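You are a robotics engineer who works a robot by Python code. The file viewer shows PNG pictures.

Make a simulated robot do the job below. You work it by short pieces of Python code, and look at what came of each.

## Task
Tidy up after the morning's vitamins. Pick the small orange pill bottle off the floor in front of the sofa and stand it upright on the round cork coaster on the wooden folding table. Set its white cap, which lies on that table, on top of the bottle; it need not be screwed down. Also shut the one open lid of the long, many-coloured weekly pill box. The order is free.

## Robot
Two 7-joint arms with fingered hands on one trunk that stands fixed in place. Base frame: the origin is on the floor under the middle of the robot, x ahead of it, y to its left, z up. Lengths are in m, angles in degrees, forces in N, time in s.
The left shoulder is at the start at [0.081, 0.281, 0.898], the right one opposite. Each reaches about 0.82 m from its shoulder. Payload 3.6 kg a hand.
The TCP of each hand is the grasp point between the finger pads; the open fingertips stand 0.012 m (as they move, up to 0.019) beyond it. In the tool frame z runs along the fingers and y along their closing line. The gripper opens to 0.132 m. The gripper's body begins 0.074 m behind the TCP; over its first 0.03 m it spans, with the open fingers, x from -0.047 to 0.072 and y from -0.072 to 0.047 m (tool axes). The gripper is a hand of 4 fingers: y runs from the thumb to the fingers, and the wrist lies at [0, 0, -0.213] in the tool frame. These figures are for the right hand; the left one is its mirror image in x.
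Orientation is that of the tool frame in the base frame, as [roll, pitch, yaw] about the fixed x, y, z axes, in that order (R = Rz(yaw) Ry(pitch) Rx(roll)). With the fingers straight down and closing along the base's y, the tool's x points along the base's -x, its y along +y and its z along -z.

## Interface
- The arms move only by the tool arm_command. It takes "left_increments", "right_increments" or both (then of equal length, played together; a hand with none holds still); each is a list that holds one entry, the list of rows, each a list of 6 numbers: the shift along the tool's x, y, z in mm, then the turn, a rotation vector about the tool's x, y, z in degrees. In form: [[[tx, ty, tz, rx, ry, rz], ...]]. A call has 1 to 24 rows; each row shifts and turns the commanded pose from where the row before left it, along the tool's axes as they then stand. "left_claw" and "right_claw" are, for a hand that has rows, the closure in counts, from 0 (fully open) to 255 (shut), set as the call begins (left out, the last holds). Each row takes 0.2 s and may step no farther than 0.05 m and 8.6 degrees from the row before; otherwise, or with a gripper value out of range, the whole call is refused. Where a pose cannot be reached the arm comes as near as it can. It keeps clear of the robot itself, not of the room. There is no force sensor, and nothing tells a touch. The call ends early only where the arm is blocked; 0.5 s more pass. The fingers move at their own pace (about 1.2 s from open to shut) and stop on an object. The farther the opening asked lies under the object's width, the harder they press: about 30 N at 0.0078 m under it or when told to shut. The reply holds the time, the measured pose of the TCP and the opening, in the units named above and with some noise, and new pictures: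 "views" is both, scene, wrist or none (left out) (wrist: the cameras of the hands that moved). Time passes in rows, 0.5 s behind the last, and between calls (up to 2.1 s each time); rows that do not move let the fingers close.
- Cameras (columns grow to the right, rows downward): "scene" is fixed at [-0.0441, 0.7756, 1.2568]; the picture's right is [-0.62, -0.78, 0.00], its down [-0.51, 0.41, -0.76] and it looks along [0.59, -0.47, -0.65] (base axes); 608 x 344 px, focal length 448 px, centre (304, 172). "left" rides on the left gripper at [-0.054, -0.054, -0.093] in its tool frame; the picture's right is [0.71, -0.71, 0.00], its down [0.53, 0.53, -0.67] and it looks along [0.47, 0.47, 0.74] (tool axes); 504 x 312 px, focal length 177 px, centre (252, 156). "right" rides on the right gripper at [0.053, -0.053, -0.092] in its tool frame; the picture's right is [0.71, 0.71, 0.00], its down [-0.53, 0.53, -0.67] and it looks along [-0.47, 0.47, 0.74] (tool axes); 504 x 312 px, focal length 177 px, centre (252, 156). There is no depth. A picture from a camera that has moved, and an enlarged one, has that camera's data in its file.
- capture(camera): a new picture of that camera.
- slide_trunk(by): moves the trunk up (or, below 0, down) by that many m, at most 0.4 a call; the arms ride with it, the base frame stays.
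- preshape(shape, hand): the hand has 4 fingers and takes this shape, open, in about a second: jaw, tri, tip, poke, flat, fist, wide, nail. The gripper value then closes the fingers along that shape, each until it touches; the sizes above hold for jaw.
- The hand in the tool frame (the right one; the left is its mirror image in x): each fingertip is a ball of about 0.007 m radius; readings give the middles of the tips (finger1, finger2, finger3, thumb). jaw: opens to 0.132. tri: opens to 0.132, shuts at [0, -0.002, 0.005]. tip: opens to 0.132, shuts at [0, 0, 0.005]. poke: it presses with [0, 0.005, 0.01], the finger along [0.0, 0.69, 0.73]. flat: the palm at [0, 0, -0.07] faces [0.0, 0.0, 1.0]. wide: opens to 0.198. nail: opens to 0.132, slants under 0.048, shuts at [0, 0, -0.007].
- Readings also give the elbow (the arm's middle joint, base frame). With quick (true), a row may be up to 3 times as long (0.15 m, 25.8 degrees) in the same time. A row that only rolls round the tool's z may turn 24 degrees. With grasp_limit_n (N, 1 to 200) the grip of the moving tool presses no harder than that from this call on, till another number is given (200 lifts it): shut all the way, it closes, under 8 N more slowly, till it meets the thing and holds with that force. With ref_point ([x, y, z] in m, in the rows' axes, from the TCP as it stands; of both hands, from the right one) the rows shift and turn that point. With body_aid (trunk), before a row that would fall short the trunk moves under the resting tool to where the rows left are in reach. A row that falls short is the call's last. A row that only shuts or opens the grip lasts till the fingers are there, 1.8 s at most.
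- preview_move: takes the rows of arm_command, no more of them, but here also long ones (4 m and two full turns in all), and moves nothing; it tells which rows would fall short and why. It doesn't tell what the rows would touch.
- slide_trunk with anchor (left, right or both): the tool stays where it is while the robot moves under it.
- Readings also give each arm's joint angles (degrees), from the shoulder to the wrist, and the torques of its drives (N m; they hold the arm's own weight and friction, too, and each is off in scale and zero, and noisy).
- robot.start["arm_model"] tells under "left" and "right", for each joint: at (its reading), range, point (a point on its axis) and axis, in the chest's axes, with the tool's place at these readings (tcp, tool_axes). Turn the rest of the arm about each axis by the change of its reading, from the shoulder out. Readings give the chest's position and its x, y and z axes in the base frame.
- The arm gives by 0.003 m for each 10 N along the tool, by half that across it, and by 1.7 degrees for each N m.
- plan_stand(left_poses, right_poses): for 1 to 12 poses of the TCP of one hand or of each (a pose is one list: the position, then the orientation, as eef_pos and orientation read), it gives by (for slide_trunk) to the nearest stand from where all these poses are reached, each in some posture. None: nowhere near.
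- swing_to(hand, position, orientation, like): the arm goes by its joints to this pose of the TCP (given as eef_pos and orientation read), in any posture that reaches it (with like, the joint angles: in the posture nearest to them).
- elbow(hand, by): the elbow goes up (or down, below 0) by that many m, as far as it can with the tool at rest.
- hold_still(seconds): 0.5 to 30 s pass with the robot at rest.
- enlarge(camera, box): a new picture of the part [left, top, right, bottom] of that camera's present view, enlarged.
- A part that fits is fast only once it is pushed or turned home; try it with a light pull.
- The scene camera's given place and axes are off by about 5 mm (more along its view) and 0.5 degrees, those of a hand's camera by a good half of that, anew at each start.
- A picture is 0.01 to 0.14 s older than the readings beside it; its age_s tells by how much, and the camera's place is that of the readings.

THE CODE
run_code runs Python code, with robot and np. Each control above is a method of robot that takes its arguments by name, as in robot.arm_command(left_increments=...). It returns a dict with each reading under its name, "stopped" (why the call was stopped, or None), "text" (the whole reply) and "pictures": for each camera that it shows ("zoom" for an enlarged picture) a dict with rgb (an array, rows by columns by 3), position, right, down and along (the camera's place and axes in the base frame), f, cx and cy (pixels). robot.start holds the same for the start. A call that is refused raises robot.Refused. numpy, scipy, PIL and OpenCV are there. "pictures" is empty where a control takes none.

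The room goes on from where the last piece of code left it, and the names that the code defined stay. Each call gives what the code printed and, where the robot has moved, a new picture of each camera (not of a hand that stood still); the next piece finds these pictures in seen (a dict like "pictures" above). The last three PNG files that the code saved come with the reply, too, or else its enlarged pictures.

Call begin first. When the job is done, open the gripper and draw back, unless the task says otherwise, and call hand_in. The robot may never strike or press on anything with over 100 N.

Request:
begin()

```text
The code runs in /workdir/runs/start0.
t: 0.0
left_eef_pos: [0.3276, 0.4774, 0.9235]
left_orientation: [180.0, 0.0, 179.9]
left_gripper_width: 0.132
left_shape: jaw
left_fingertips: [[-0.0723, 0.0001, 0.0048], [-0.0001, 0.0736, 0.0053], [0.0732, -0.0003, 0.0052], [0.0002, -0.0732, 0.0052]]
left_joint angles: [46.5, 135.5, -22.4, 108.9, -46.6, 93.0, -78.4]
left_joint torques: [2.59, 8.62, 3.84, -3.0, 0.0, -0.01, -0.02]
left_elbow: [0.0428, 0.5139, 1.1048]
right_eef_pos: [0.3477, 0.0656, 0.9236]
right_orientation: [179.9, 0.1, 180.0]
right_gripper_width: 0.1319
right_shape: jaw
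right_fingertips: [[0.0724, 0.0002, 0.0051], [0.001, 0.0726, 0.0047], [-0.0723, 0.0002, 0.0045], [0.0006, -0.0733, 0.0051]]
right_joint angles: [118.9, 14.7, -47.1, 85.6, 103.9, -115.2, 12.8]
right_joint torques: [12.75, 3.52, 3.57, -0.55, 0.2, -0.05, -0.13]
right_elbow: [0.3748, -0.1884, 1.0109]
trunk travel left (down, up): [-0.175, 0.501]
chest position: [0.0466, 0.0001, 0.8972]
chest axes: [[0.976, -0.0001, -0.2176], [0.0001, 1.0, -0.0001], [0.2176, 0.0001, 0.976]]
at 0 s; pictures: scene, right, left
```

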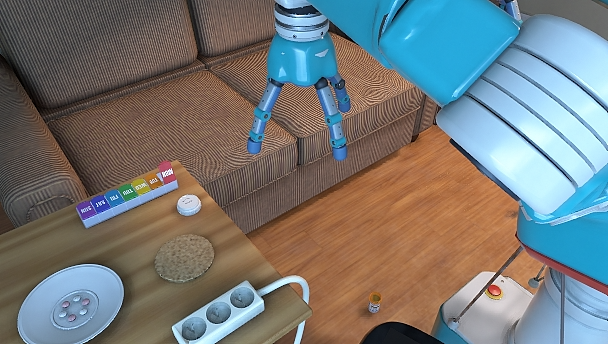

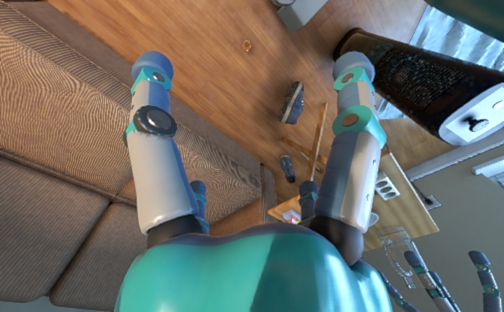

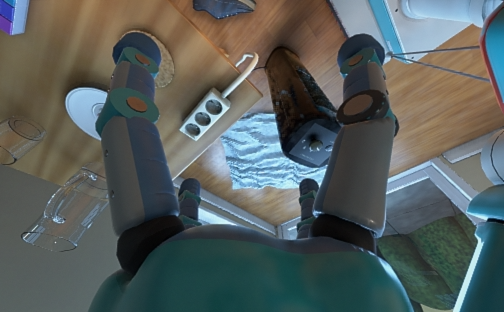

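```python
import numpy as np
from PIL import Image
print(robot.start.keys())
for k,p in robot.start['pictures'].items():
    print(k,{a:b for a,b in p.items() if a!='rgb'})
print(robot.start['arm_model'])
r=robot.enlarge(camera='scene',box=[60,140,220,240])
z1=r['pictures']['zoom']; Image.fromarray(z1['rgb']).save('z1.png')
print({a:b for a,b in z1.items() if a!='rgb'},z1['rgb'].shape)
r=robot.enlarge(camera='scene',box=[330,270,430,330])
z2=r['pictures']['zoom']; Image.fromarray(z2['rgb']).save('z2.png')
print({a:b for a,b in z2.items() if a!='rgb'},z2['rgb'].shape)
r=robot.enlarge(camera='right',box=[200,0,340,90])
z3=r['pictures']['zoom']; Image.fromarray(z3['rgb']).save('z3.png')
print({a:b for a,b in z3.items() if a!='rgb'},z3['rgb'].shape)
```

```text
dict_keys(['stopped', 'text', 't', 'left_eef_pos', 'left_orientation', 'left_gripper_width', 'left_shape', 'left_fingertips', 'left_joint angles', 'left_joint torques', 'left_elbow', 'right_eef_pos', 'right_orientation', 'right_gripper_width', 'right_shape', 'right_fingertips', 'right_joint angles', 'right_joint torques', 'right_elbow', 'trunk travel left (down, up)', 'chest position', 'chest axes', 'pictures', 'arm_model'])
scene {'position': array([-0.0441,  0.7756,  1.2568]), 'right': array([-0.6198, -0.7847,  0.    ]), 'down': array([-0.5128,  0.405 , -0.757 ]), 'along': array([ 0.594 , -0.4692, -0.6534]), 'f': 447.7, 'cx': 304.0, 'cy': 172.0, 'age_s': 0.027}
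right {'position': array([0.2943, 0.0134, 1.0155]), 'right': array([-7.069e-01,  7.074e-01,  7.000e-04]), 'down': array([0.5268, 0.5256, 0.668 ]), 'along': array([ 0.4722,  0.4725, -0.7441]), 'f': 176.7, 'cx': 252.0, 'cy': 156.0, 'age_s': 0.038}
left {'position': array([0.382 , 0.4228, 1.0153]), 'right': array([-0.7071, -0.7071,  0.0015]), 'down': array([-0.5245,  0.5258,  0.6696]), 'along': array([-0.4743,  0.4727, -0.7427]), 'f': 176.7, 'cx': 252.0, 'cy': 156.0, 'age_s': 0.041}
{'left': {'at': [46.52, 135.49, -22.38, 108.9, -46.56, 93.01, -78.37], 'range': [[-66.0, 170.0], [-23.0, 147.0], [-147.0, 147.0], [2.0, 144.0], [-164.0, 164.0], [-115.0, 115.0], [-172.0, 172.0]], 'point': [[0.0189, 0.2145, 0.0014], [0.0335, 0.2807, 0.0074], [0.0013, 0.3504, 0.0609], [-0.0483, 0.5143, 0.1995], [0.0374, 0.5167, 0.2441], [0.2221, 0.4773, 0.2958], [0.2341, 0.4773, 0.2421]], 'axis': [[0.0003, -0.9553, -0.2956], [0.6875, -0.2145, 0.6938], [0.3445, -0.7447, -0.5716], [0.3294, 0.666, -0.6692], [-0.9433, 0.2013, -0.264], [0.1967, 0.9795, 0.0441], [-0.2176, -0.0002, 0.976]], 'slides': [False, False, False, False, False, False, False], 'tcp': [0.2684, 0.4773, 0.088], 'tool_axes': [[-0.976, -0.0001, -0.2176], [-0.0002, 1.0, 0.0002], [0.2176, 0.0002, -0.976]]}, 'right': {'at': [118.93, 14.74, -47.09, 85.59, 103.86, -115.2, 12.84], 'range': [[-66.0, 170.0], [-23.0, 147.0], [-147.0, 147.0], [2.0, 144.0], [-164.0, 164.0], [-115.0, 115.0], [-172.0, 172.0]], 'point': [[0.0189, -0.2146, 0.0013], [0.0365, -0.2739, 0.0298], [0.1183, -0.2567, 0.0719], [0.2988, -0.1912, 0.1801], [0.2984, -0.1065, 0.2267], [0.2418, 0.0663, 0.2995], [0.2538, 0.0663, 0.2458]], 'axis': [[-0.0002, -0.9554, 0.2955], [0.4845, -0.2586, -0.8357], [0.874, 0.1836, 0.4499], [-0.3296, -0.4564, 0.8265], [-0.2889, 0.8822, 0.3719], [0.9516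, 0.2222, 0.2122], [0.2176, 0.0001, -0.976]], 'slides': [False, False, False, False, False, False, False], 'tcp': [0.2881, 0.0663, 0.0917], 'tool_axes': [[-0.976, 0.0, -0.2176], [0.0, 1.0, 0.0001], [0.2176, 0.0001, -0.976]]}}
{'position': array([-0.0441,  0.7756,  1.2568]), 'right': array([-0.6198, -0.7847,  0.    ]), 'down': array([-0.5128,  0.405 , -0.757 ]), 'along': array([ 0.594 , -0.4692, -0.6534]), 'f': 1540.3, 'cx': 868.2, 'cy': 110.1, 'age_s': 0.027} (344, 608, 3)
{'position': array([-0.0441,  0.7756,  1.2568]), 'right': array([-0.6198, -0.7847,  0.    ]), 'down': array([-0.5128,  0.405 , -0.757 ]), 'along': array([ 0.594 , -0.4692, -0.6534]), 'f': 2567.1, 'cx': -131.7, 'cy': -561.9, 'age_s': 0.027} (344, 608, 3)
{'position': array([0.2943, 0.0134, 1.0155]), 'right': array([-7.069e-01,  7.074e-01,  7.000e-04]), 'down': array([0.5268, 0.5256, 0.668 ]), 'along': array([ 0.4722,  0.4725, -0.7441]), 'f': 612.5, 'cx': 189.6, 'cy': 540.8, 'age_s': 0.038} (312, 504, 3)
at 0 s; pictures: z1.png, z2.png, z3.png
```

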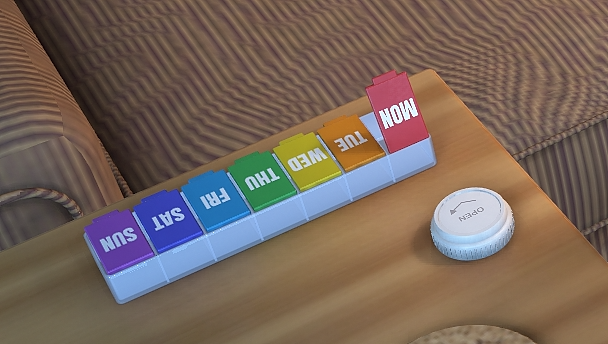

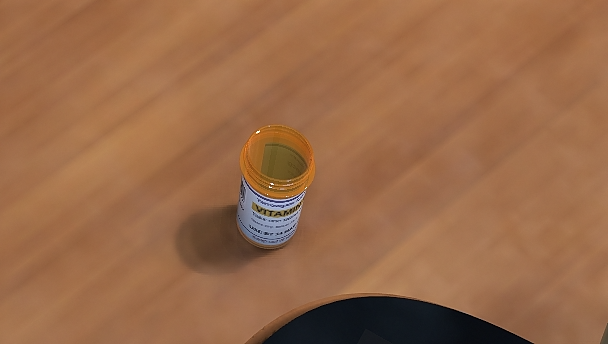

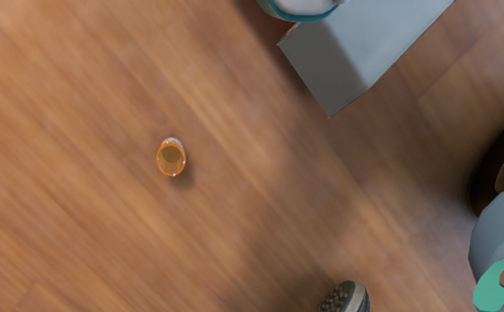

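```python
from scipy.spatial.transform import Rotation as Rot
np.set_printoptions(precision=4,suppress=True)
def ray(p,u,v):
    d=np.array(p['right'])*(u-p['cx'])/p['f']+np.array(p['down'])*(v-p['cy'])/p['f']+np.array(p['along'])
    return np.array(p['position']),d/np.linalg.norm(d)
def onz(p,u,v,z):
    o,d=ray(p,u,v); return o+d*(z-o[2])/d[2]
def tri(*obs):
    A=np.zeros((3,3));b=np.zeros(3);rs=[]
    for p,u,v in obs:
        o,d=ray(p,u,v);M=np.eye(3)-np.outer(d,d);A+=M;b+=M@o;rs.append((o,M))
    x=np.linalg.solve(A,b)
    return x,[round(float(np.linalg.norm(M@(x-o))),4) for o,M in rs]
def proj(p,X):
    d=np.array(X)-p['position'];z=d@p['along']
    return np.array([p['cx']+p['f']*(d@p['right'])/z,p['cy']+p['f']*(d@p['down'])/z])
def zoom(cam,box,name=None):
    z=robot.enlarge(camera=cam,box=[int(b) for b in box])['pictures']['zoom']
    if name: Image.fromarray(z['rgb']).save(name)
    return z
print('top',tri((z2,277,157),(z3,171,160)))
print('bottom',onz(z2,267,228,0))
S0=robot.start['pictures']
z4=zoom('left',[0,0,252,156],'z4.png')
z5=zoom('right',[252,120,452,280],'z5.png')
z6=zoom('scene',[0,140,330,344],'z6.png')
```

```text
top (array([0.4335, 0.1161, 0.0716]), [0.0042, 0.0042])
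bottom [0.4379 0.1142 0.    ]
at 0 s; pictures: z4.png, z5.png, z6.png
```

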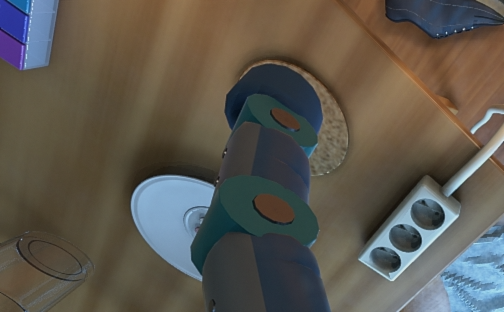

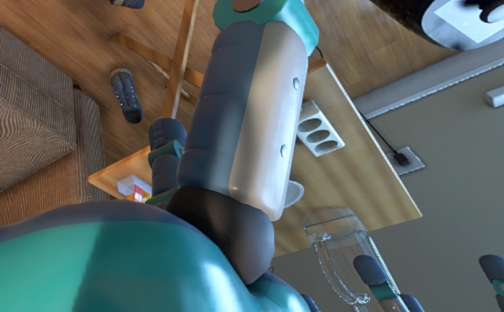

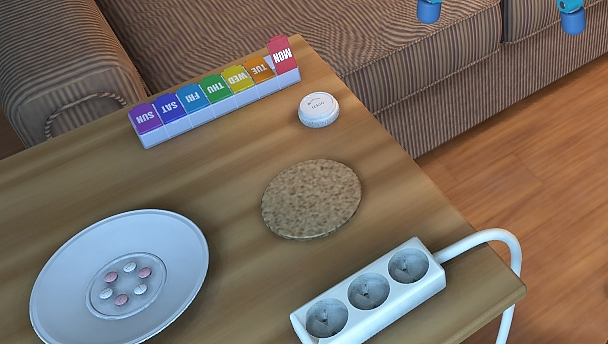

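```python
for a,b in [((409,266),(428,213)),((368,290),(405,237)),((327,317),(385,259))]:
    print('socket',tri((z6,*a),(z4,*b)))
print('corner',tri((z6,527,288),(S0['left'],263,94)),tri((z6,527,288),(z5,326,62)))
print('corner2',tri((z1,432,69),(z5,89,179)))
print('box bottom corner',tri((z1,118,305),(z4,49,66)))
for z in (0.64,0.66,0.68):
    print(z,'coaster',onz(z6,311,198,z),'cap',onz(z1,472,215,z+0.015),'MON',onz(z1,437,165,z),'SUN',onz(z1,118,305,z),'plate',onz(z6,123,280,z),'corner',onz(z6,527,288,z),onz(z1,432,69,z))
Image.fromarray(S0['scene']['rgb']).resize((1216,688),Image.LANCZOS).save('a.png')
Image.fromarray(S0['left']['rgb']).resize((1260,780),Image.LANCZOS).save('b.png')
Image.fromarray(S0['right']['rgb']).resize((1260,780),Image.LANCZOS).save('c.png')
```

```text
socket (array([0.3183, 0.6046, 0.6661]), [0.0032, 0.0032])
socket (array([0.3192, 0.646 , 0.6666]), [0.0034, 0.0034])
socket (array([0.3187, 0.6868, 0.6663]), [0.003, 0.003])
corner (array([0.2524, 0.5208, 0.6313]), [0.0027, 0.0027]) (array([0.2501, 0.5236, 0.6341]), [0.0025, 0.0025])
corner2 (array([0.714 , 0.5241, 0.6347]), [0.0072, 0.0072])
box bottom corner (array([0.6373, 0.7447, 0.6369]), [0.0044, 0.0044])
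0.64 coaster [0.4675 0.6346 0.64  ] cap [0.5693 0.5709 0.655 ] MON [0.6351 0.5625 0.64  ] SUN [0.64   0.7462 0.64  ] plate [0.4888 0.8155 0.64  ] corner [0.2499 0.5265 0.64  ] [0.7188 0.5245 0.64  ]
0.66 coaster [0.4509 0.6391 0.66  ] cap [0.5489 0.5777 0.675 ] MON [0.6131 0.5694 0.66  ] SUN [0.6179 0.7471 0.66  ] plate [0.4715 0.8142 0.66  ] corner [0.2403 0.5346 0.66  ] [0.6941 0.5326 0.66  ]
0.68 coaster [0.4343 0.6437 0.68  ] cap [0.5285 0.5845 0.695 ] MON [0.5911 0.5763 0.68  ] SUN [0.5957 0.7481 0.68  ] plate [0.4543 0.8129 0.68  ] corner [0.2308 0.5426 0.68  ] [0.6693 0.5408 0.68  ]
at 0 s; pictures: a.png, b.png, c.png
```

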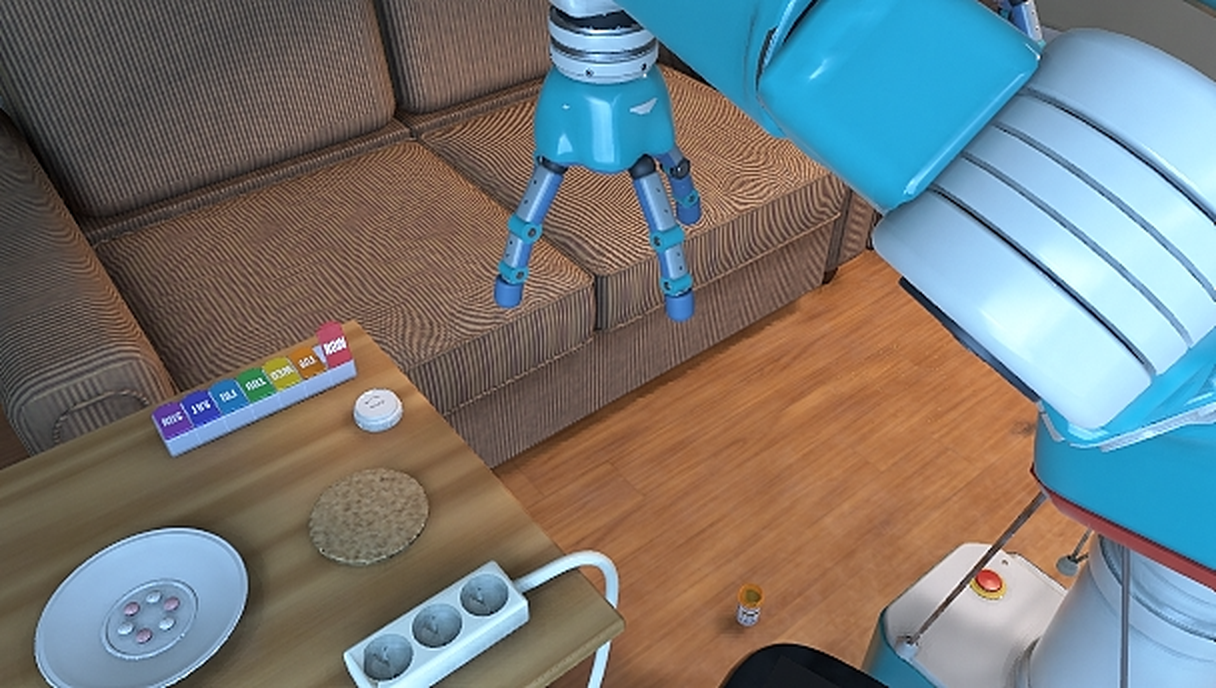

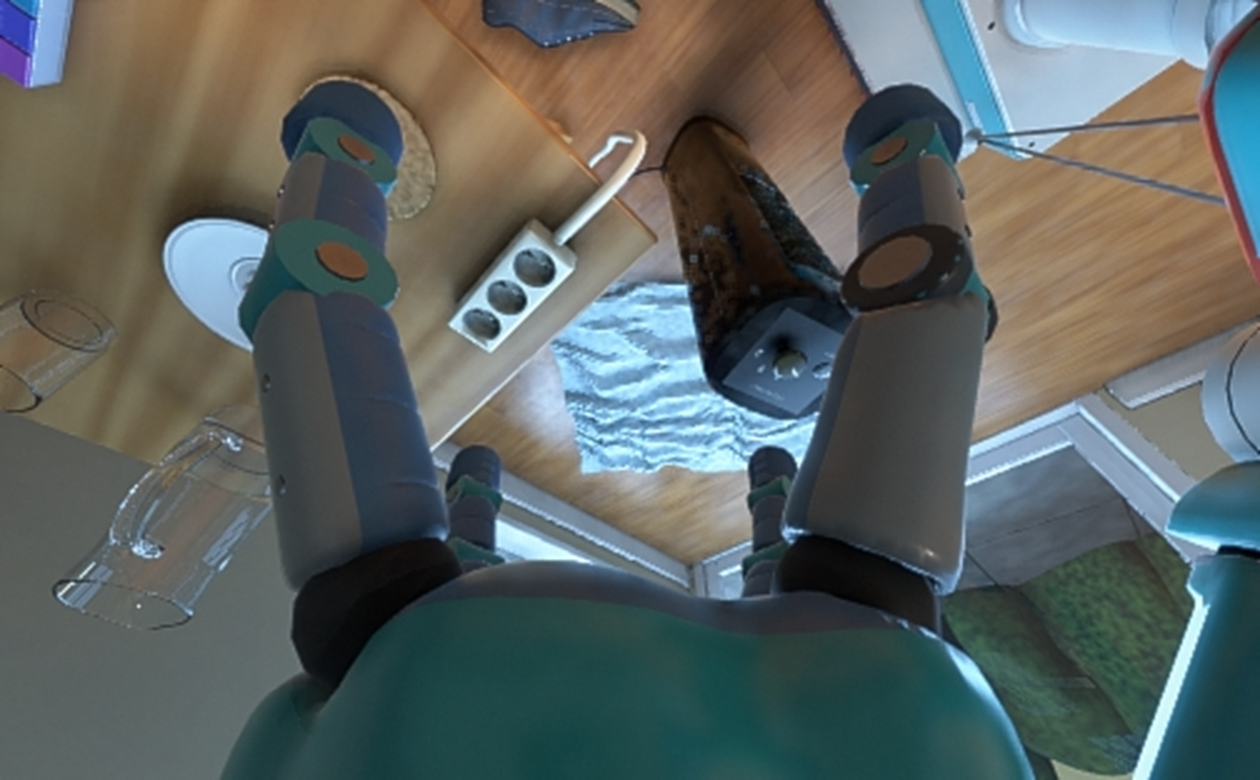

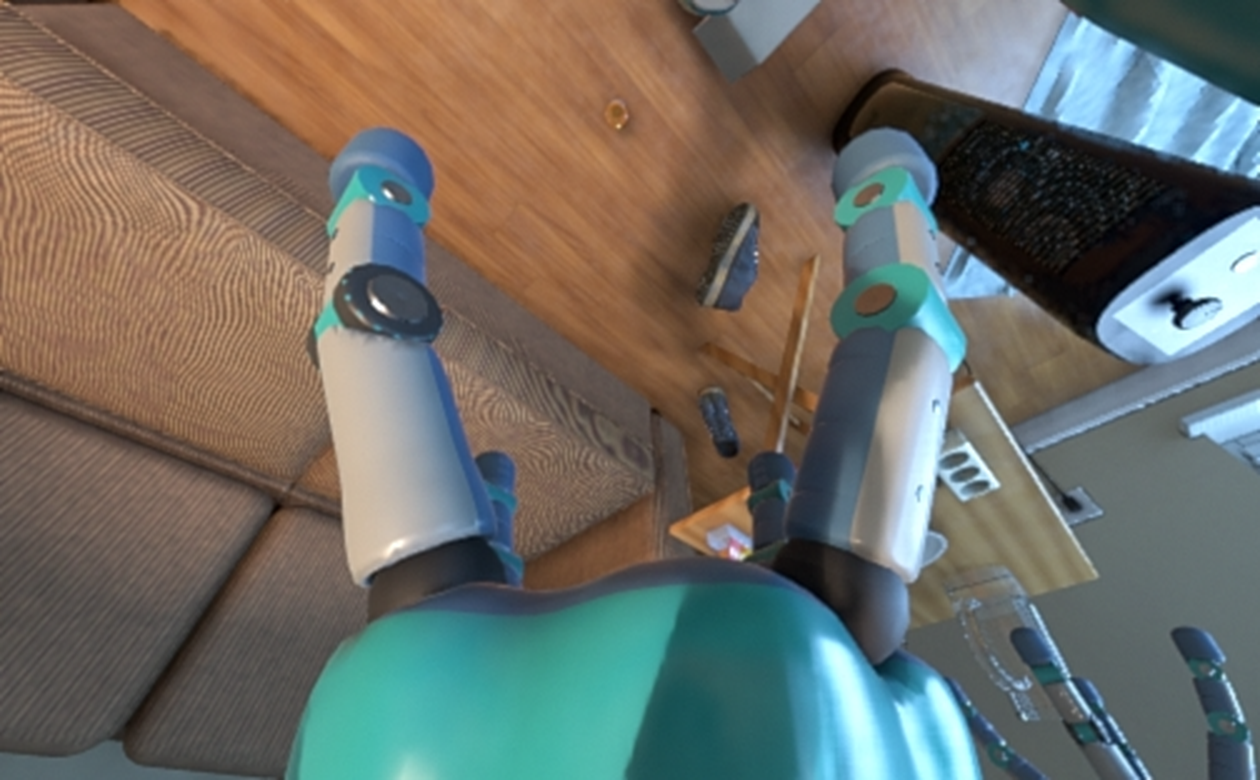

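```python
import time
L0,R0,C0=S0['left'],S0['right'],S0['scene']
print('heater knob',tri((L0,316,145),(R0,478,125)))
print('heater base',onz(L0,282,50,0),onz(R0,345,45,0))
print('jug top',tri((L0,49,241),(R0,411,285)), 'jug base',onz(L0,98,175,0.635),onz(R0,393,235,0.635))
print('glass base',onz(L0,28,128,0.635))
print('shoe',onz(R0,300,81,0),onz(R0,287,124,0),'shoe2',onz(R0,284,155,0))
print('sofa front',onz(R0,48,3,0),onz(R0,261,163,0),onz(C0,248,234,0),onz(C0,412,141,0))
print('base corner',onz(R0,295,32,0.0),onz(R0,278,12,0.0))
print('table feet',onz(R0,326,102,0),onz(R0,281,138,0))
last=dict(robot.start)
def upd(r):
    global last
    for k,v in r.items():
        if k not in('pictures',): last[k]=v
    if r.get('stopped'): print('STOPPED',r['stopped'])
    return r
def Rm(o): return Rot.from_euler('xyz',o,degrees=True)
def pose(h='left'): return np.array(last[h+'_eef_pos']),Rm(last[h+'_orientation'])
def down(yaw): return Rm([180,0,yaw])
def mkrows(p0,R0_,p1,R1,step=0.03,astep=7,n=None):
    p1=np.array(p1,float);rv=(R0_.inv()*R1).as_rotvec()
    if n is None: n=int(max(1,np.ceil(np.linalg.norm(p1-p0)/step),np.ceil(np.degrees(np.linalg.norm(rv))/astep)))
    rows=[]
    for i in range(n):
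        Ri=R0_*Rot.from_rotvec(rv*i/n)
        rows.append([float(x) for x in np.r_[Ri.inv().apply((p1-p0)/n)*1000,np.degrees(rv/n)]])
    return rows
def show(h='left'):
    print('t',last['t'],h,np.array(last[h+'_eef_pos']),last[h+'_orientation'],'w',last[h+'_gripper_width'],'q',last[h+'_joint angles'],'elbow',last[h+'_elbow'],'tau',last[h+'_joint torques'])
def go(p=None,R=None,h='left',step=0.03,astep=7,n=None,claw=None,quiet=False,**kw):
    p0,Rr=pose(h)
    if p is None:p=p0
    if R is None:R=Rr
    rows=mkrows(p0,Rr,p,R,step,astep,n)
    for i in range(0,len(rows),24):
        a={h+'_increments':[rows[i:i+24]]}
        if claw is not None:a[h+'_claw']=int(claw)
        r=upd(robot.arm_command(**a,**kw))
        if r.get('stopped'):break
    if not quiet: show(h)
    return r
def prev(ps,h='left'):
    p0,Rr=pose(h);rows=[]
    for p,R in ps:
        rows+=mkrows(p0,Rr,p,R,n=1);p0,Rr=np.array(p,float),R
    r=robot.preview_move(**{h+'_increments':[rows]});print(r['text']);return r
for yaw in (180,90,0,-90):
    print(yaw,robot.plan_stand(left_poses=[[0.436,0.115,0.04,180,0,yaw]])['text'])
print(robot.plan_stand(left_poses=[[0.47,0.635,0.68,180,0,180],[0.575,0.57,0.645,180,0,180],[0.66,0.58,0.66,180,0,180],[0.66,0.58,0.75,180,0,180]])['text'])
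prev([([0.55,0.55,0.80],down(180)),([0.64,0.58,0.75],down(180)),([0.66,0.58,0.66],down(180))])
```

```text
heater knob (array([0.0956, 0.4983, 0.6918]), [0.0012, 0.0012])
heater base [0.1338 0.4558 0.    ] [0.0929 0.4626 0.    ]
jug top (array([0.4196, 0.9269, 0.8678]), [0.0128, 0.0128]) jug base [0.4304 1.0711 0.635 ] [0.4172 1.1013 0.635 ]
glass base [0.6078 0.9976 0.635 ]
shoe [0.3502 0.4498 0.    ] [0.5723 0.6209 0.    ] shoe2 [0.7577 0.825  0.    ]
sofa front [ 0.9329 -0.6     0.    ] [0.9411 0.7625 0.    ] [0.9513 0.2535 0.    ] [ 0.9597 -0.6601  0.    ]
base corner [0.2361 0.2444 0.    ] [0.2461 0.1303 0.    ]
table feet [0.3105 0.6649 0.    ] [0.6726 0.6825 0.    ]
180 by: None
90 by: None
0 by: None
-90 by: None
by: None
left hand would fall short: row 2, 3 (row 2: the arm is stretched; short by 0.035 m and 0.0 degrees; no clear posture reaches the last pose from here; it does with the tool turned by [21.0, -21.0, 0.0] degrees about the base axes; with body_aid the robot looks for a place from which the rows are in reach)
left fingertips at the last pose, as now bent (base frame): [[0.733, 0.581, 0.656], [0.66, 0.654, 0.656], [0.587, 0.58, 0.656], [0.66, 0.508, 0.656]]
at 0 s; pictures: scene
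```

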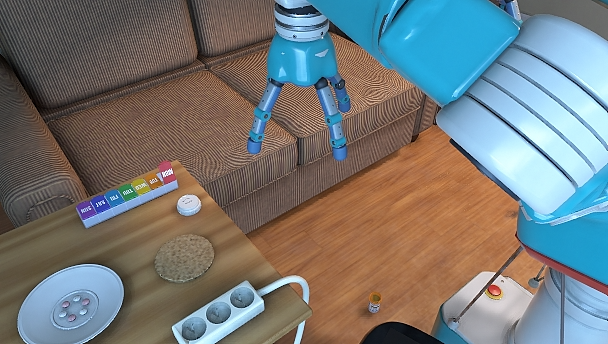

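```python
def tilt(az,t,yaw):
    # fingers lean by t degrees from straight down toward azimuth az
    a=np.radians(az); ax=np.array([np.sin(a),-np.cos(a),0])
    return Rot.from_rotvec(ax*np.radians(t))*down(yaw)
print(tilt(0,30,180).apply([0,0,1]))
def P(p,R): return [float(x) for x in p]+[float(x) for x in R.as_euler('xyz',degrees=True)]
t0=time.time()
for h,az in (('left',-30),('right',55)):
  for z in (0.04,0.055):
    for t in (10,20,30,45):
        print(h,z,t,robot.plan_stand(**{h+'_poses':[P([0.436,0.115,z],tilt(az,t,180))]})['text'])
print(time.time()-t0)
for nm,p in (('coaster',[0.47,0.635,0.68]),('coaster hi',[0.47,0.635,0.76]),('cap',[0.575,0.57,0.645]),('box',[0.66,0.58,0.66])):
    for t in (0,10,20,30):
        print(nm,t,robot.plan_stand(left_poses=[P(p,tilt(30,t,180))])['text'])
```

```text
[ 0.5    0.    -0.866]
left 0.04 10 by: None
left 0.04 20 by: None
left 0.04 30 by: None
left 0.04 45 by: None
left 0.055 10 by: None
left 0.055 20 by: None
left 0.055 30 by: None
left 0.055 45 by: None
right 0.04 10 by: None
right 0.04 20 by: None
right 0.04 30 by: None
right 0.04 45 by: None
right 0.055 10 by: None
right 0.055 20 by: None
right 0.055 30 by: None
right 0.055 45 by: None
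1.9425928592681885
coaster 0 by: -0.1
coaster 10 by: -0.1
coaster 20 by: 0.0
coaster 30 by: 0.0
coaster hi 0 by: 0.0
coaster hi 10 by: 0.0
coaster hi 20 by: 0.0
coaster hi 30 by: 0.0
cap 0 by: -0.1
cap 10 by: -0.1
cap 20 by: -0.1
cap 30 by: 0.0
box 0 by: None
box 10 by: None
box 20 by: -0.1
box 30 by: -0.1
at 0 s; pictures: scene
```

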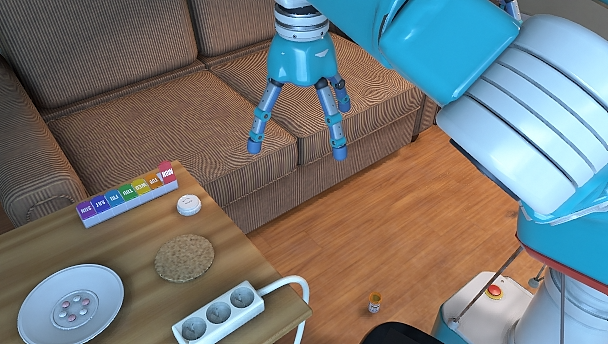

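```python
for h,az in (('left',-30),('right',55)):
  for z in (0.08,0.12,0.16,0.2,0.3):
    print(h,z,[robot.plan_stand(**{h+'_poses':[P([0.436,0.115,z],tilt(az,t,180))]})['text'] for t in (0,15,30)])
prev([([0.436,0.115,0.6],down(180)),([0.436,0.115,0.3],down(180)),([0.436,0.115,0.05],tilt(-30,20,180))])
```

```text
left 0.08 ['by: None', 'by: None', 'by: None']
left 0.12 ['by: None', 'by: -0.1', 'by: -0.1']
left 0.16 ['by: -0.1', 'by: -0.1', 'by: -0.1']
left 0.2 ['by: -0.1', 'by: -0.1', 'by: -0.1']
left 0.3 ['by: -0.1', 'by: -0.1', 'by: -0.1']
right 0.08 ['by: None', 'by: None', 'by: None']
right 0.12 ['by: None', 'by: None', 'by: None']
right 0.16 ['by: None', 'by: None', 'by: None']
right 0.2 ['by: None', 'by: None', 'by: None']
right 0.3 ['by: None', 'by: -0.1', 'by: -0.1']
left hand would fall short: row 3 (row 3: the arm is stretched; short by 0.151 m and 12.0 degrees; the last pose is in reach with the trunk moved by -0.15 m; with body_aid the robot looks for a place from which the rows are in reach)
left fingertips at the last pose, as now bent (base frame): [[0.508, 0.116, 0.068], [0.44, 0.186, 0.034], [0.368, 0.112, 0.025], [0.436, 0.043, 0.059]]
at 0 s; pictures: scene
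```

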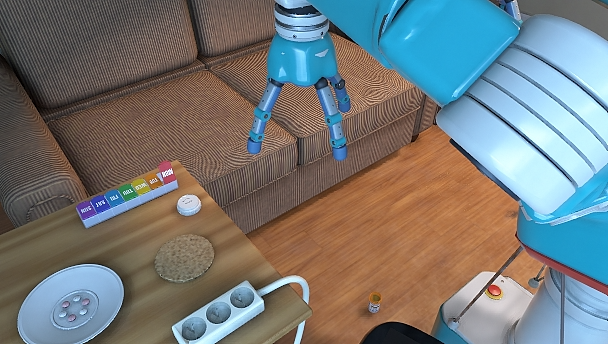

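```python
AM=robot.start['arm_model']
def fk(q,h='left',chest=None):
    m=AM[h]
    cp,ca=(np.array(last['chest position']),np.array(last['chest axes']).T) if chest is None else chest
    R=np.eye(3);t=np.zeros(3);pts=[]
    for i in range(7):
        a=np.array(m['axis'][i]);a=a/np.linalg.norm(a);p=np.array(m['point'][i])
        pts.append(R@p+t)
        Ri=Rot.from_rotvec(a*np.radians(q[i]-m['at'][i])).as_matrix()
        t=t+R@(p-Ri@p);R=R@Ri
    tcp=R@np.array(m['tcp'])+t;Rt=R@np.array(m['tool_axes']).T
    return cp+ca@tcp,Rot.from_matrix(ca@Rt),np.array([cp+ca@p for p in pts])
for h in('left','right'):
    p,R,pts=fk(last[h+'_joint angles'],h);print(p,R.as_euler('xyz',degrees=True));print(pts)
for t in (0,10):
  prev([([0.436,0.115,0.6],down(180)),([0.436,0.115,0.3],down(180)),([0.436,0.115,0.04],tilt(-30,t,180))])
```

```text
[0.3277 0.4776 0.9245] [179.9513  -0.014  179.998 ]
[[0.0654 0.2146 0.8944]
 [0.0809 0.2808 0.8971]
 [0.0612 0.3505 0.9563]
 [0.0429 0.5144 1.1024]
 [0.1363 0.5168 1.1272]
 [0.3278 0.4775 1.1374]
 [0.3278 0.4775 1.0824]]
[0.3474 0.0665 0.9237] [-179.9669   -0.0679 -179.9142]
[[ 0.0653 -0.2145  0.8944]
 [ 0.0887 -0.2738  0.9184]
 [ 0.1777 -0.2566  0.9416]
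 [ 0.3774 -0.1909  1.0077]
 [ 0.3872 -0.1062  1.0533]
 [ 0.3477  0.0666  1.1366]
 [ 0.3477  0.0666  1.0815]]
left hand would fall short: row 3 (row 3: the arm is stretched; short by 0.182 m and 0.0 degrees; the last pose is in reach with the trunk moved by -0.15 m; with body_aid the robot looks for a place from which the rows are in reach)
left fingertips at the last pose, as now bent (base frame): [[0.51, 0.115, 0.036], [0.436, 0.188, 0.036], [0.364, 0.115, 0.036], [0.437, 0.042, 0.036]]
left hand would fall short: row 3 (row 3: the arm is stretched; short by 0.172 m and 7.0 degrees; the last pose is in reach with the trunk moved by -0.15 m; with body_aid the robot looks for a place from which the rows are in reach)
left fingertips at the last pose, as now bent (base frame): [[0.509, 0.115, 0.047], [0.438, 0.188, 0.03], [0.365, 0.114, 0.025], [0.437, 0.042, 0.043]]
at 0 s; pictures: scene
```

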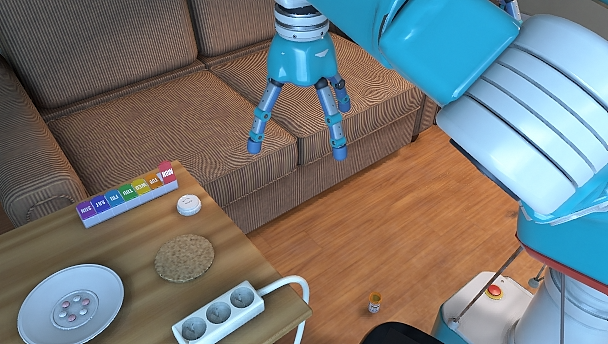

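```python
go([0.36,0.0,0.93],down(90),h='right',astep=15)
a=robot.capture(camera='right')['pictures']['right'];Image.fromarray(a['rgb']).resize((1008,624),Image.LANCZOS).save('a.png')
go([0.36,-0.03,0.93],down(45),h='right',astep=15)
print(last['chest position'])
```

```text
Traceback (most recent call last):
  File "code8", line 2, in <module>
    go([0.36,0.0,0.93],down(90),h='right',astep=15)
    ~~^^^^^^^^^^^^^^^^^^^^^^^^^^^^^^^^^^^^^^^^^^^^^
  File "code4", line 40, in go
    r=upd(robot.arm_command(**a,**kw))
          ~~~~~~~~~~~~~~~~~^^^^^^^^^^
Refused: row 1 steps farther than a row can; nothing moved
at 0 s; pictures: scene
```

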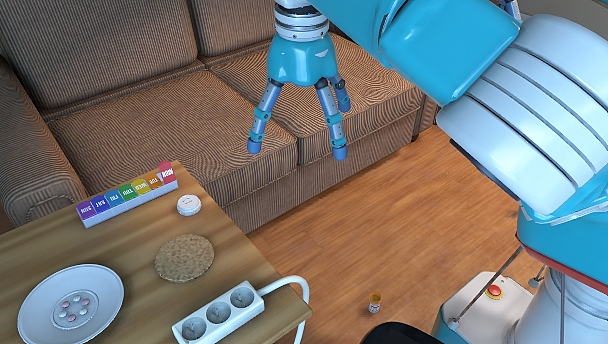

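```python
go([0.36,0.0,0.93],down(90),h='right',astep=8)
a=robot.capture(camera='right')['pictures']['right'];Image.fromarray(a['rgb']).resize((1008,624),Image.LANCZOS).save('a.png')
go([0.36,-0.03,0.93],down(45),h='right',astep=8)
print(last['chest position'])
```

```text
t 3.4 right [0.3595 0.0006 0.9294] [-179.9, 0.1, 90.1] w 0.1319 q [132.3, 36.6, -70.5, 96.1, 123.8, -96.4, 92.5] elbow [0.3483, -0.283, 1.0952] tau [12.52, 3.26, 3.38, -2.64, 0.24, -0.04, -0.13]
t 5.1 right [ 0.3606 -0.0301  0.9323] [179.9, -0.1, 44.8] w 0.1319 q [137.7, 43.7, -78.5, 100.8, 129.1, -91.3, 133.1] elbow [0.327, -0.316, 1.1213] tau [11.04, 1.81, 3.39, -3.1, 0.25, -0.06, -0.16]
[0.045, -0.0, 0.898]
at 5 s; pictures: scene, right, a.png
```

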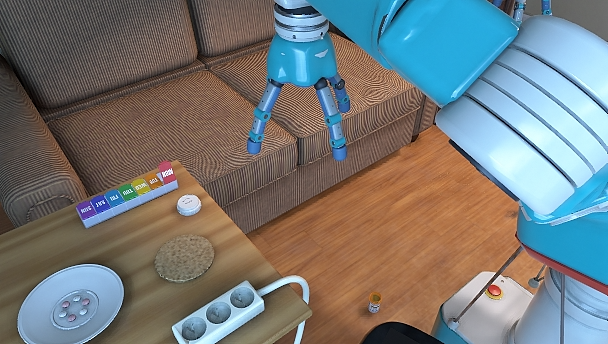

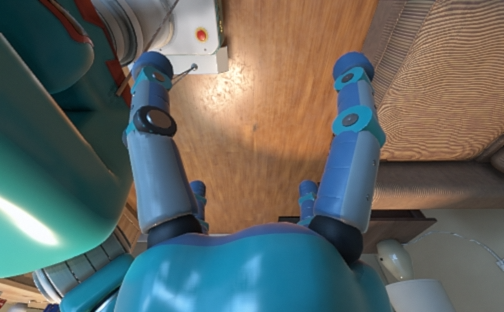

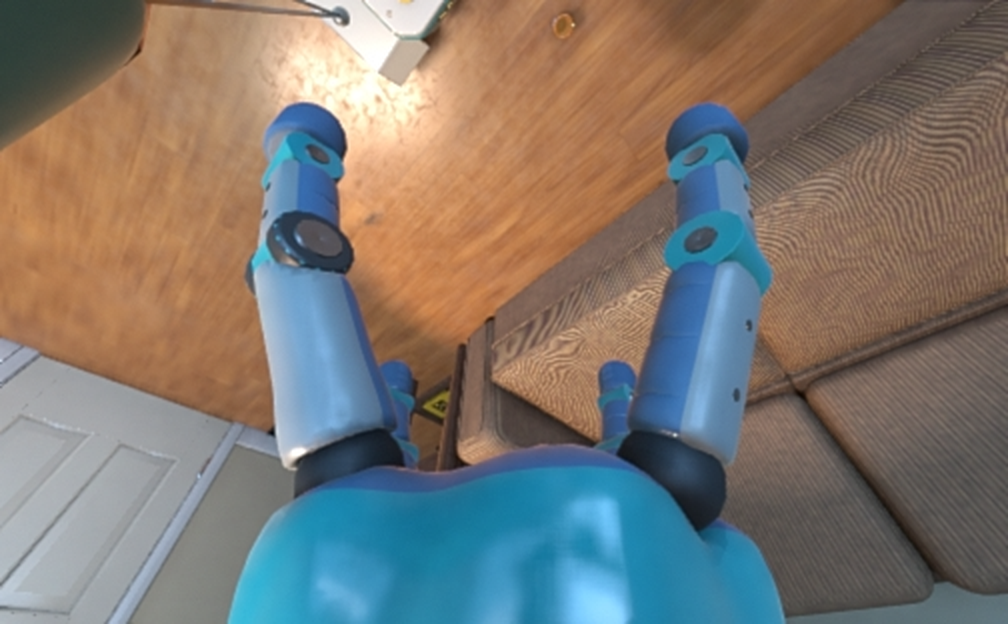

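```python
go([0.42,-0.33,0.85],down(135),h='right',astep=8,step=0.04)
prev([([0.46,0.50,0.85],down(135))])
go([0.46,0.50,0.85],down(135))
print(last['chest position'])
```

```text
t 7.9 right [ 0.4188 -0.3304  0.8469] [-179.9, -0.2, 135.1] w 0.1319 q [101.7, 89.5, -66.1, 116.7, 112.4, -98.1, 7.8] elbow [0.2282, -0.5434, 1.0114] tau [9.98, 0.84, 3.44, -1.82, 0.1, -0.11, -0.06]
every row is in reach
left fingertips at the last pose, as now bent (base frame): [[0.512, 0.449, 0.847], [0.512, 0.553, 0.848], [0.409, 0.553, 0.847], [0.409, 0.449, 0.847]]
t 9.8 left [0.4619 0.5014 0.8528] [-179.8, 0.0, 135.2] w 0.132 q [-17.5, 134.4, 21.3, 83.3, -48.3, 81.1, -130.0] elbow [0.1736, 0.5043, 1.0915] tau [6.59, 7.51, 3.8, -3.26, 0.01, -0.07, -0.07]
[0.0448, 0.0012, 0.9004]
at 10 s; pictures: scene, right, left
```

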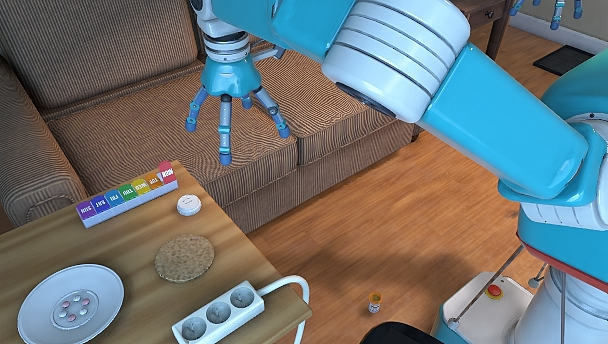

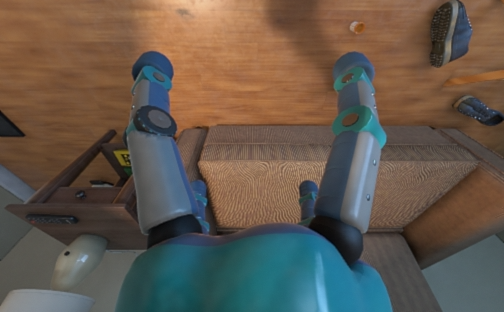

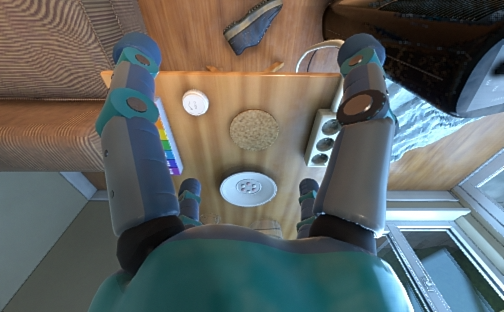

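```python
A1=zoom('left',[150,70,300,163],'a.png')
Rv=tilt(20,15,140)
prev([([0.57,0.52,0.78],Rv)])
go([0.57,0.52,0.78],Rv)
print(last['chest position'])
```

```text
every row is in reach
left fingertips at the last pose, as now bent (base frame): [[0.625, 0.473, 0.785], [0.615, 0.575, 0.792], [0.516, 0.568, 0.766], [0.525, 0.465, 0.759]]
t 11.9 left [0.5692 0.5206 0.7821] [166.7, 7.1, 139.0] w 0.132 q [-41.7, 141.8, 32.1, 72.0, -50.6, 57.7, -127.2] elbow [0.2352, 0.4814, 1.0593] tau [9.5, 2.75, 3.42, -3.14, -0.1, -0.12, 0.01]
[0.0461, 0.0004, 0.8983]
at 12 s; pictures: scene, left, a.png
```

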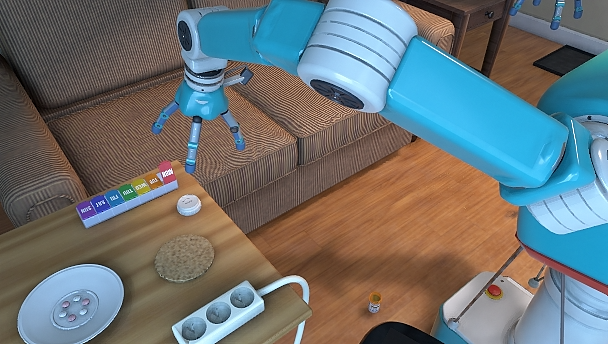

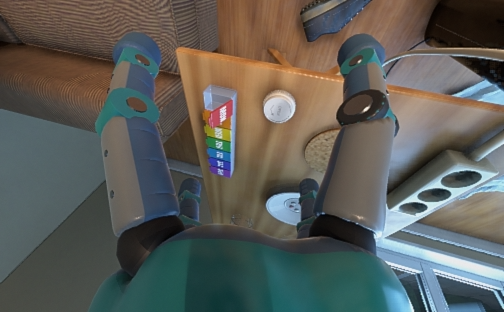

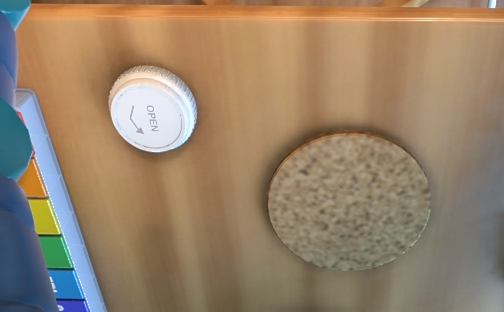

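```python
A2=zoom('left',[170,75,300,185],'a.png')
A3=zoom('left',[185,78,265,140],'b.png')
A4=zoom('scene',[140,150,210,220],'c.png')
A5=zoom('left',[245,80,315,130])
```

```text
at 12 s; pictures: a.png, b.png, c.png
```

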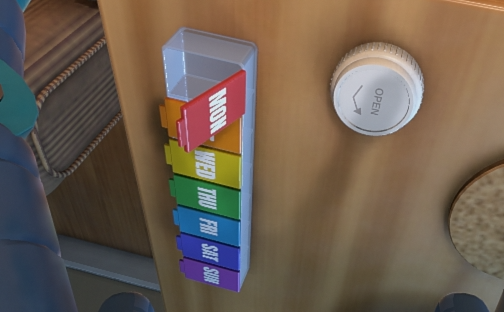

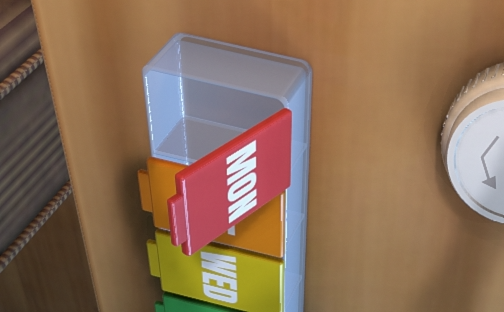

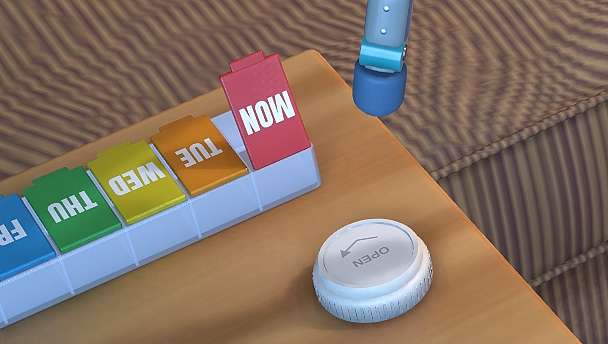

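```python
for nm,a,b in [('hinge end',(291,110),(311,147)),('hinge tue',(290,187),(253,170)),('free end',(178,174),(277,53)),('free tue',(188,254),(221,77)),('tue hinge wed',(282,256),(190,195)),('tue free mon',(148,158),(208,115)),('tue free wed',(155,228),(151,138))]:
    print(nm,tri((A3,*a),(A4,*b)))
print('cap arrow tip',tri((A1,143,133),(A2,360,115)),tri((A1,143,133),(A2,360,115),(A4,341,257)))
print('cap arrow tail',tri((A1,133,106),(A2,362,85)),tri((A1,133,106),(A2,362,85),(A4,377,238)))
print('coaster',tri((A1,349,201),(z6,311,198)))
```

```text
hinge end (array([0.6279, 0.5615, 0.6629]), [0.005, 0.005])
hinge tue (array([0.6287, 0.586 , 0.6631]), [0.0053, 0.0053])
free end (array([0.6437, 0.5613, 0.7008]), [0.0049, 0.0049])
free tue (array([0.6434, 0.5853, 0.701 ]), [0.0048, 0.0048])
tue hinge wed (array([0.6315, 0.612 , 0.6625]), [0.0049, 0.0049])
tue free mon (array([0.6726, 0.5864, 0.6623]), [0.0047, 0.0047])
tue free wed (array([0.6729, 0.611 , 0.6631]), [0.0044, 0.0044])
cap arrow tip (array([0.568 , 0.5762, 0.6503]), [0.0003, 0.0003]) (array([0.5699, 0.5769, 0.6542]), [0.0039, 0.0031, 0.007])
cap arrow tail (array([0.57  , 0.561 , 0.6491]), [0.0002, 0.0002]) (array([0.5715, 0.5611, 0.654 ]), [0.0034, 0.0033, 0.0066])
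coaster (array([0.4605, 0.6313, 0.6407]), [0.0064, 0.0064])
at 12 s; pictures: none, as the robot has not moved
```

```python
upd(robot.slide_trunk(by=-0.08,anchor='left'))
show();show('right')
print(last['chest position'],last['chest axes'],last['trunk travel left (down, up)'])
print(fk(last['left_joint angles'])[2])
```

```text
t 13.9 left [0.569  0.5207 0.782 ] [166.7, 7.7, 139.0] w 0.132 q [-20.1, 135.0, 31.9, 73.3, -56.6, 71.9, -125.3] elbow [0.2235, 0.4928, 0.9878] tau [7.62, 6.87, 4.06, -3.14, 0.02, -0.25, -0.03]
t 13.9 right [ 0.4193 -0.3286  0.7687] [-179.9, -0.2, 135.0] w 0.1319 q [87.8, 87.9, -36.3, 119.9, 112.2, -109.1, 14.6] elbow [0.2618, -0.5471, 0.8786] tau [8.58, 3.07, 3.06, -1.51, 0.08, 0.06, -0.18]
[0.0696, 0.0002, 0.8147] [[0.9445, 0.0001, -0.3284], [-0.0001, 1.0, 0.0], [0.3284, 0.0, 0.9445]] [-0.095, 0.581]
[[0.0879 0.2147 0.8098]
 [0.0817 0.2824 0.8132]
 [0.1167 0.3494 0.8683]
 [0.2254 0.4975 0.9898]
 [0.3199 0.5142 1.002 ]
 [0.5148 0.5021 0.9884]
 [0.5286 0.507  0.9353]]
at 14 s; pictures: scene, right
```

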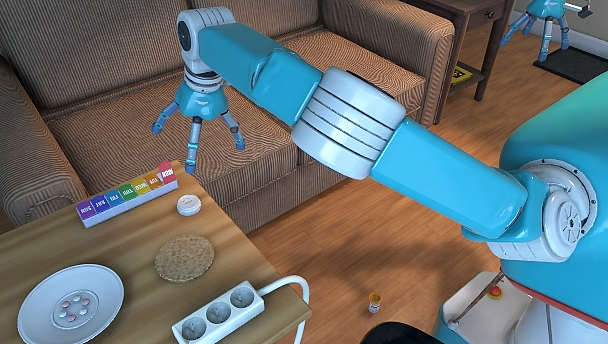

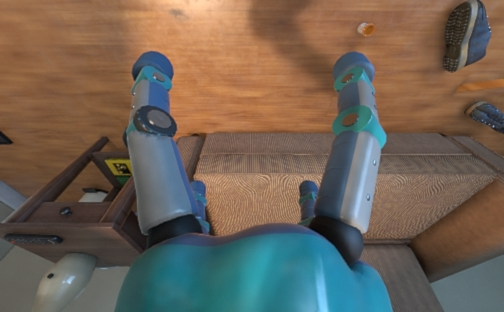

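```python
upd(robot.preshape(shape='poke',hand='left'));show();print(last['left_fingertips'])
for t in (10,15,20,25):
  for yaw in (135,):
    Rv=tilt(20,t,yaw)
    print(t,yaw);prev([([0.62,0.574,0.72],Rv),([0.665,0.574,0.67],Rv)])
a=robot.capture(camera='left')
```

```text
t 15.5 left [0.5696 0.5207 0.782 ] [166.7, 7.6, 139.0] w 0.0 q [-20.2, 135.2, 32.0, 73.1, -56.5, 71.9, -125.4] elbow [0.225, 0.4972, 0.9905] tau [8.13, 6.24, 4.06, -3.03, -0.05, -0.16, 0.0]
[[-0.0172, 0.0001, -0.0246], [0.0002, 0.0175, -0.0257], [0.0168, 0.0008, -0.0239], [0.0001, 0.0017, 0.0045]]
10 135
left hand would fall short: row 2 (row 2: joint 1, 2 at its end (1 is at the shoulder); short by 0.064 m and 0.0 degrees; another posture of the arm reaches the last pose; with body_aid the robot looks for a place from which the rows are in reach)
left fingertips at the last pose, as now bent (base frame): [[0.673, 0.56, 0.694], [0.673, 0.584, 0.697], [0.649, 0.584, 0.691], [0.667, 0.575, 0.664]]
15 135
left hand would fall short: row 2 (row 2: joint 1, 2 at its end (1 is at the shoulder); short by 0.033 m and 0.0 degrees; another posture of the arm reaches the last pose; with body_aid the robot looks for a place from which the rows are in reach)
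left fingertips at the last pose, as now bent (base frame): [[0.671, 0.559, 0.694], [0.67, 0.583, 0.698], [0.647, 0.584, 0.69], [0.668, 0.576, 0.665]]
20 135
left hand would fall short: row 2 (row 2: joint 1, 2 at its end (1 is at the shoulder); short by 0.006 m and 0.0 degrees; another posture of the arm reaches the last pose; with body_aid the robot looks for a place from which the rows are in reach)
left fingertips at the last pose, as now bent (base frame): [[0.669, 0.559, 0.694], [0.668, 0.582, 0.699], [0.646, 0.583, 0.689], [0.668, 0.576, 0.665]]
25 135
every row is in reach
left fingertips at the last pose, as now bent (base frame): [[0.667, 0.558, 0.694], [0.665, 0.581, 0.699], [0.644, 0.582, 0.688], [0.668, 0.576, 0.665]]
at 15 s; pictures: scene, left
```

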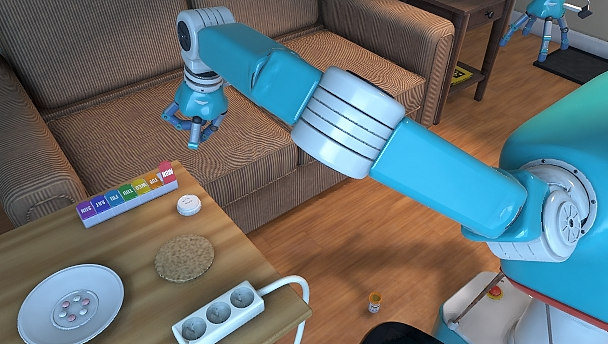

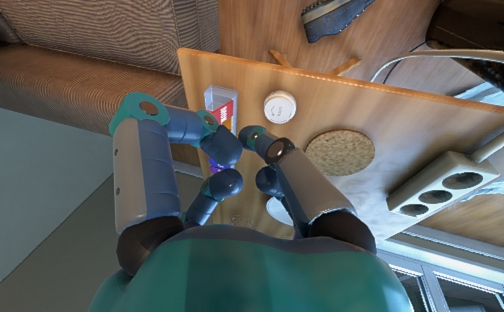

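```python
upd(robot.elbow(hand='left',by=-0.08));show()
def tips(h='left'):
    p,R=pose(h);return p+R.apply(np.array(last[h+'_fingertips']))
from PIL import ImageDraw
def mark(z,pts,name,s=2):
    im=Image.fromarray(z['rgb']).resize((z['rgb'].shape[1]*s,z['rgb'].shape[0]*s),Image.LANCZOS);d=ImageDraw.Draw(im)
    for X in pts:
        u,v=proj(z,X)*s;d.line([u-5,v,u+5,v],fill=(0,255,0));d.line([u,v-5,u,v+5],fill=(0,255,0))
    im.save(name)
B1=zoom('left',[190,100,320,200]);mark(B1,tips(),'a.png')
B2=zoom('scene',[150,90,240,170]);mark(B2,tips(),'b.png')
for t in (10,15,20,25):
  for yaw in (170,):
    Rv=tilt(20,t,yaw)
    print(t,yaw);prev([([0.62,0.574,0.72],Rv),([0.665,0.574,0.66],Rv)])
```

```text
t 17.4 left [0.5695 0.521  0.7818] [166.7, 7.6, 139.0] w 0.0 q [-61.6, 127.7, 93.1, 71.8, -81.9, 87.3, -119.3] elbow [0.2342, 0.5308, 0.9263] tau [8.42, -0.67, 4.64, -1.1, -0.03, -0.19, 0.02]
10 170
left hand would fall short: row 2 (row 2: joint 1, 2 at its end (1 is at the shoulder); short by 0.07 m and 0.0 degrees; another posture of the arm reaches the last pose; with body_aid the robot looks for a place from which the rows are in reach)
left fingertips at the last pose, as now bent (base frame): [[0.679, 0.568, 0.689], [0.664, 0.591, 0.688], [0.642, 0.575, 0.683], [0.666, 0.574, 0.654]]
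15 170
left hand would fall short: row 2 (row 2: joint 1, 2 at its end (1 is at the shoulder); short by 0.035 m and 0.0 degrees; another posture of the arm reaches the last pose; with body_aid the robot looks for a place from which the rows are in reach)
left fingertips at the last pose, as now bent (base frame): [[0.677, 0.567, 0.689], [0.662, 0.591, 0.688], [0.64, 0.574, 0.681], [0.666, 0.574, 0.654]]
20 170
left hand would fall short: row 2 (row 2: joint 1, 2 at its end (1 is at the shoulder); short by 0.008 m and 0.0 degrees; another posture of the arm reaches the last pose; with body_aid the robot looks for a place from which the rows are in reach)
left fingertips at the last pose, as now bent (base frame): [[0.674, 0.567, 0.69], [0.659, 0.59, 0.688], [0.639, 0.574, 0.679], [0.667, 0.574, 0.655]]
25 170
every row is in reach
left fingertips at the last pose, as now bent (base frame): [[0.672, 0.566, 0.691], [0.657, 0.589, 0.688], [0.637, 0.573, 0.677], [0.667, 0.574, 0.655]]
at 17 s; pictures: scene, a.png, b.png
```

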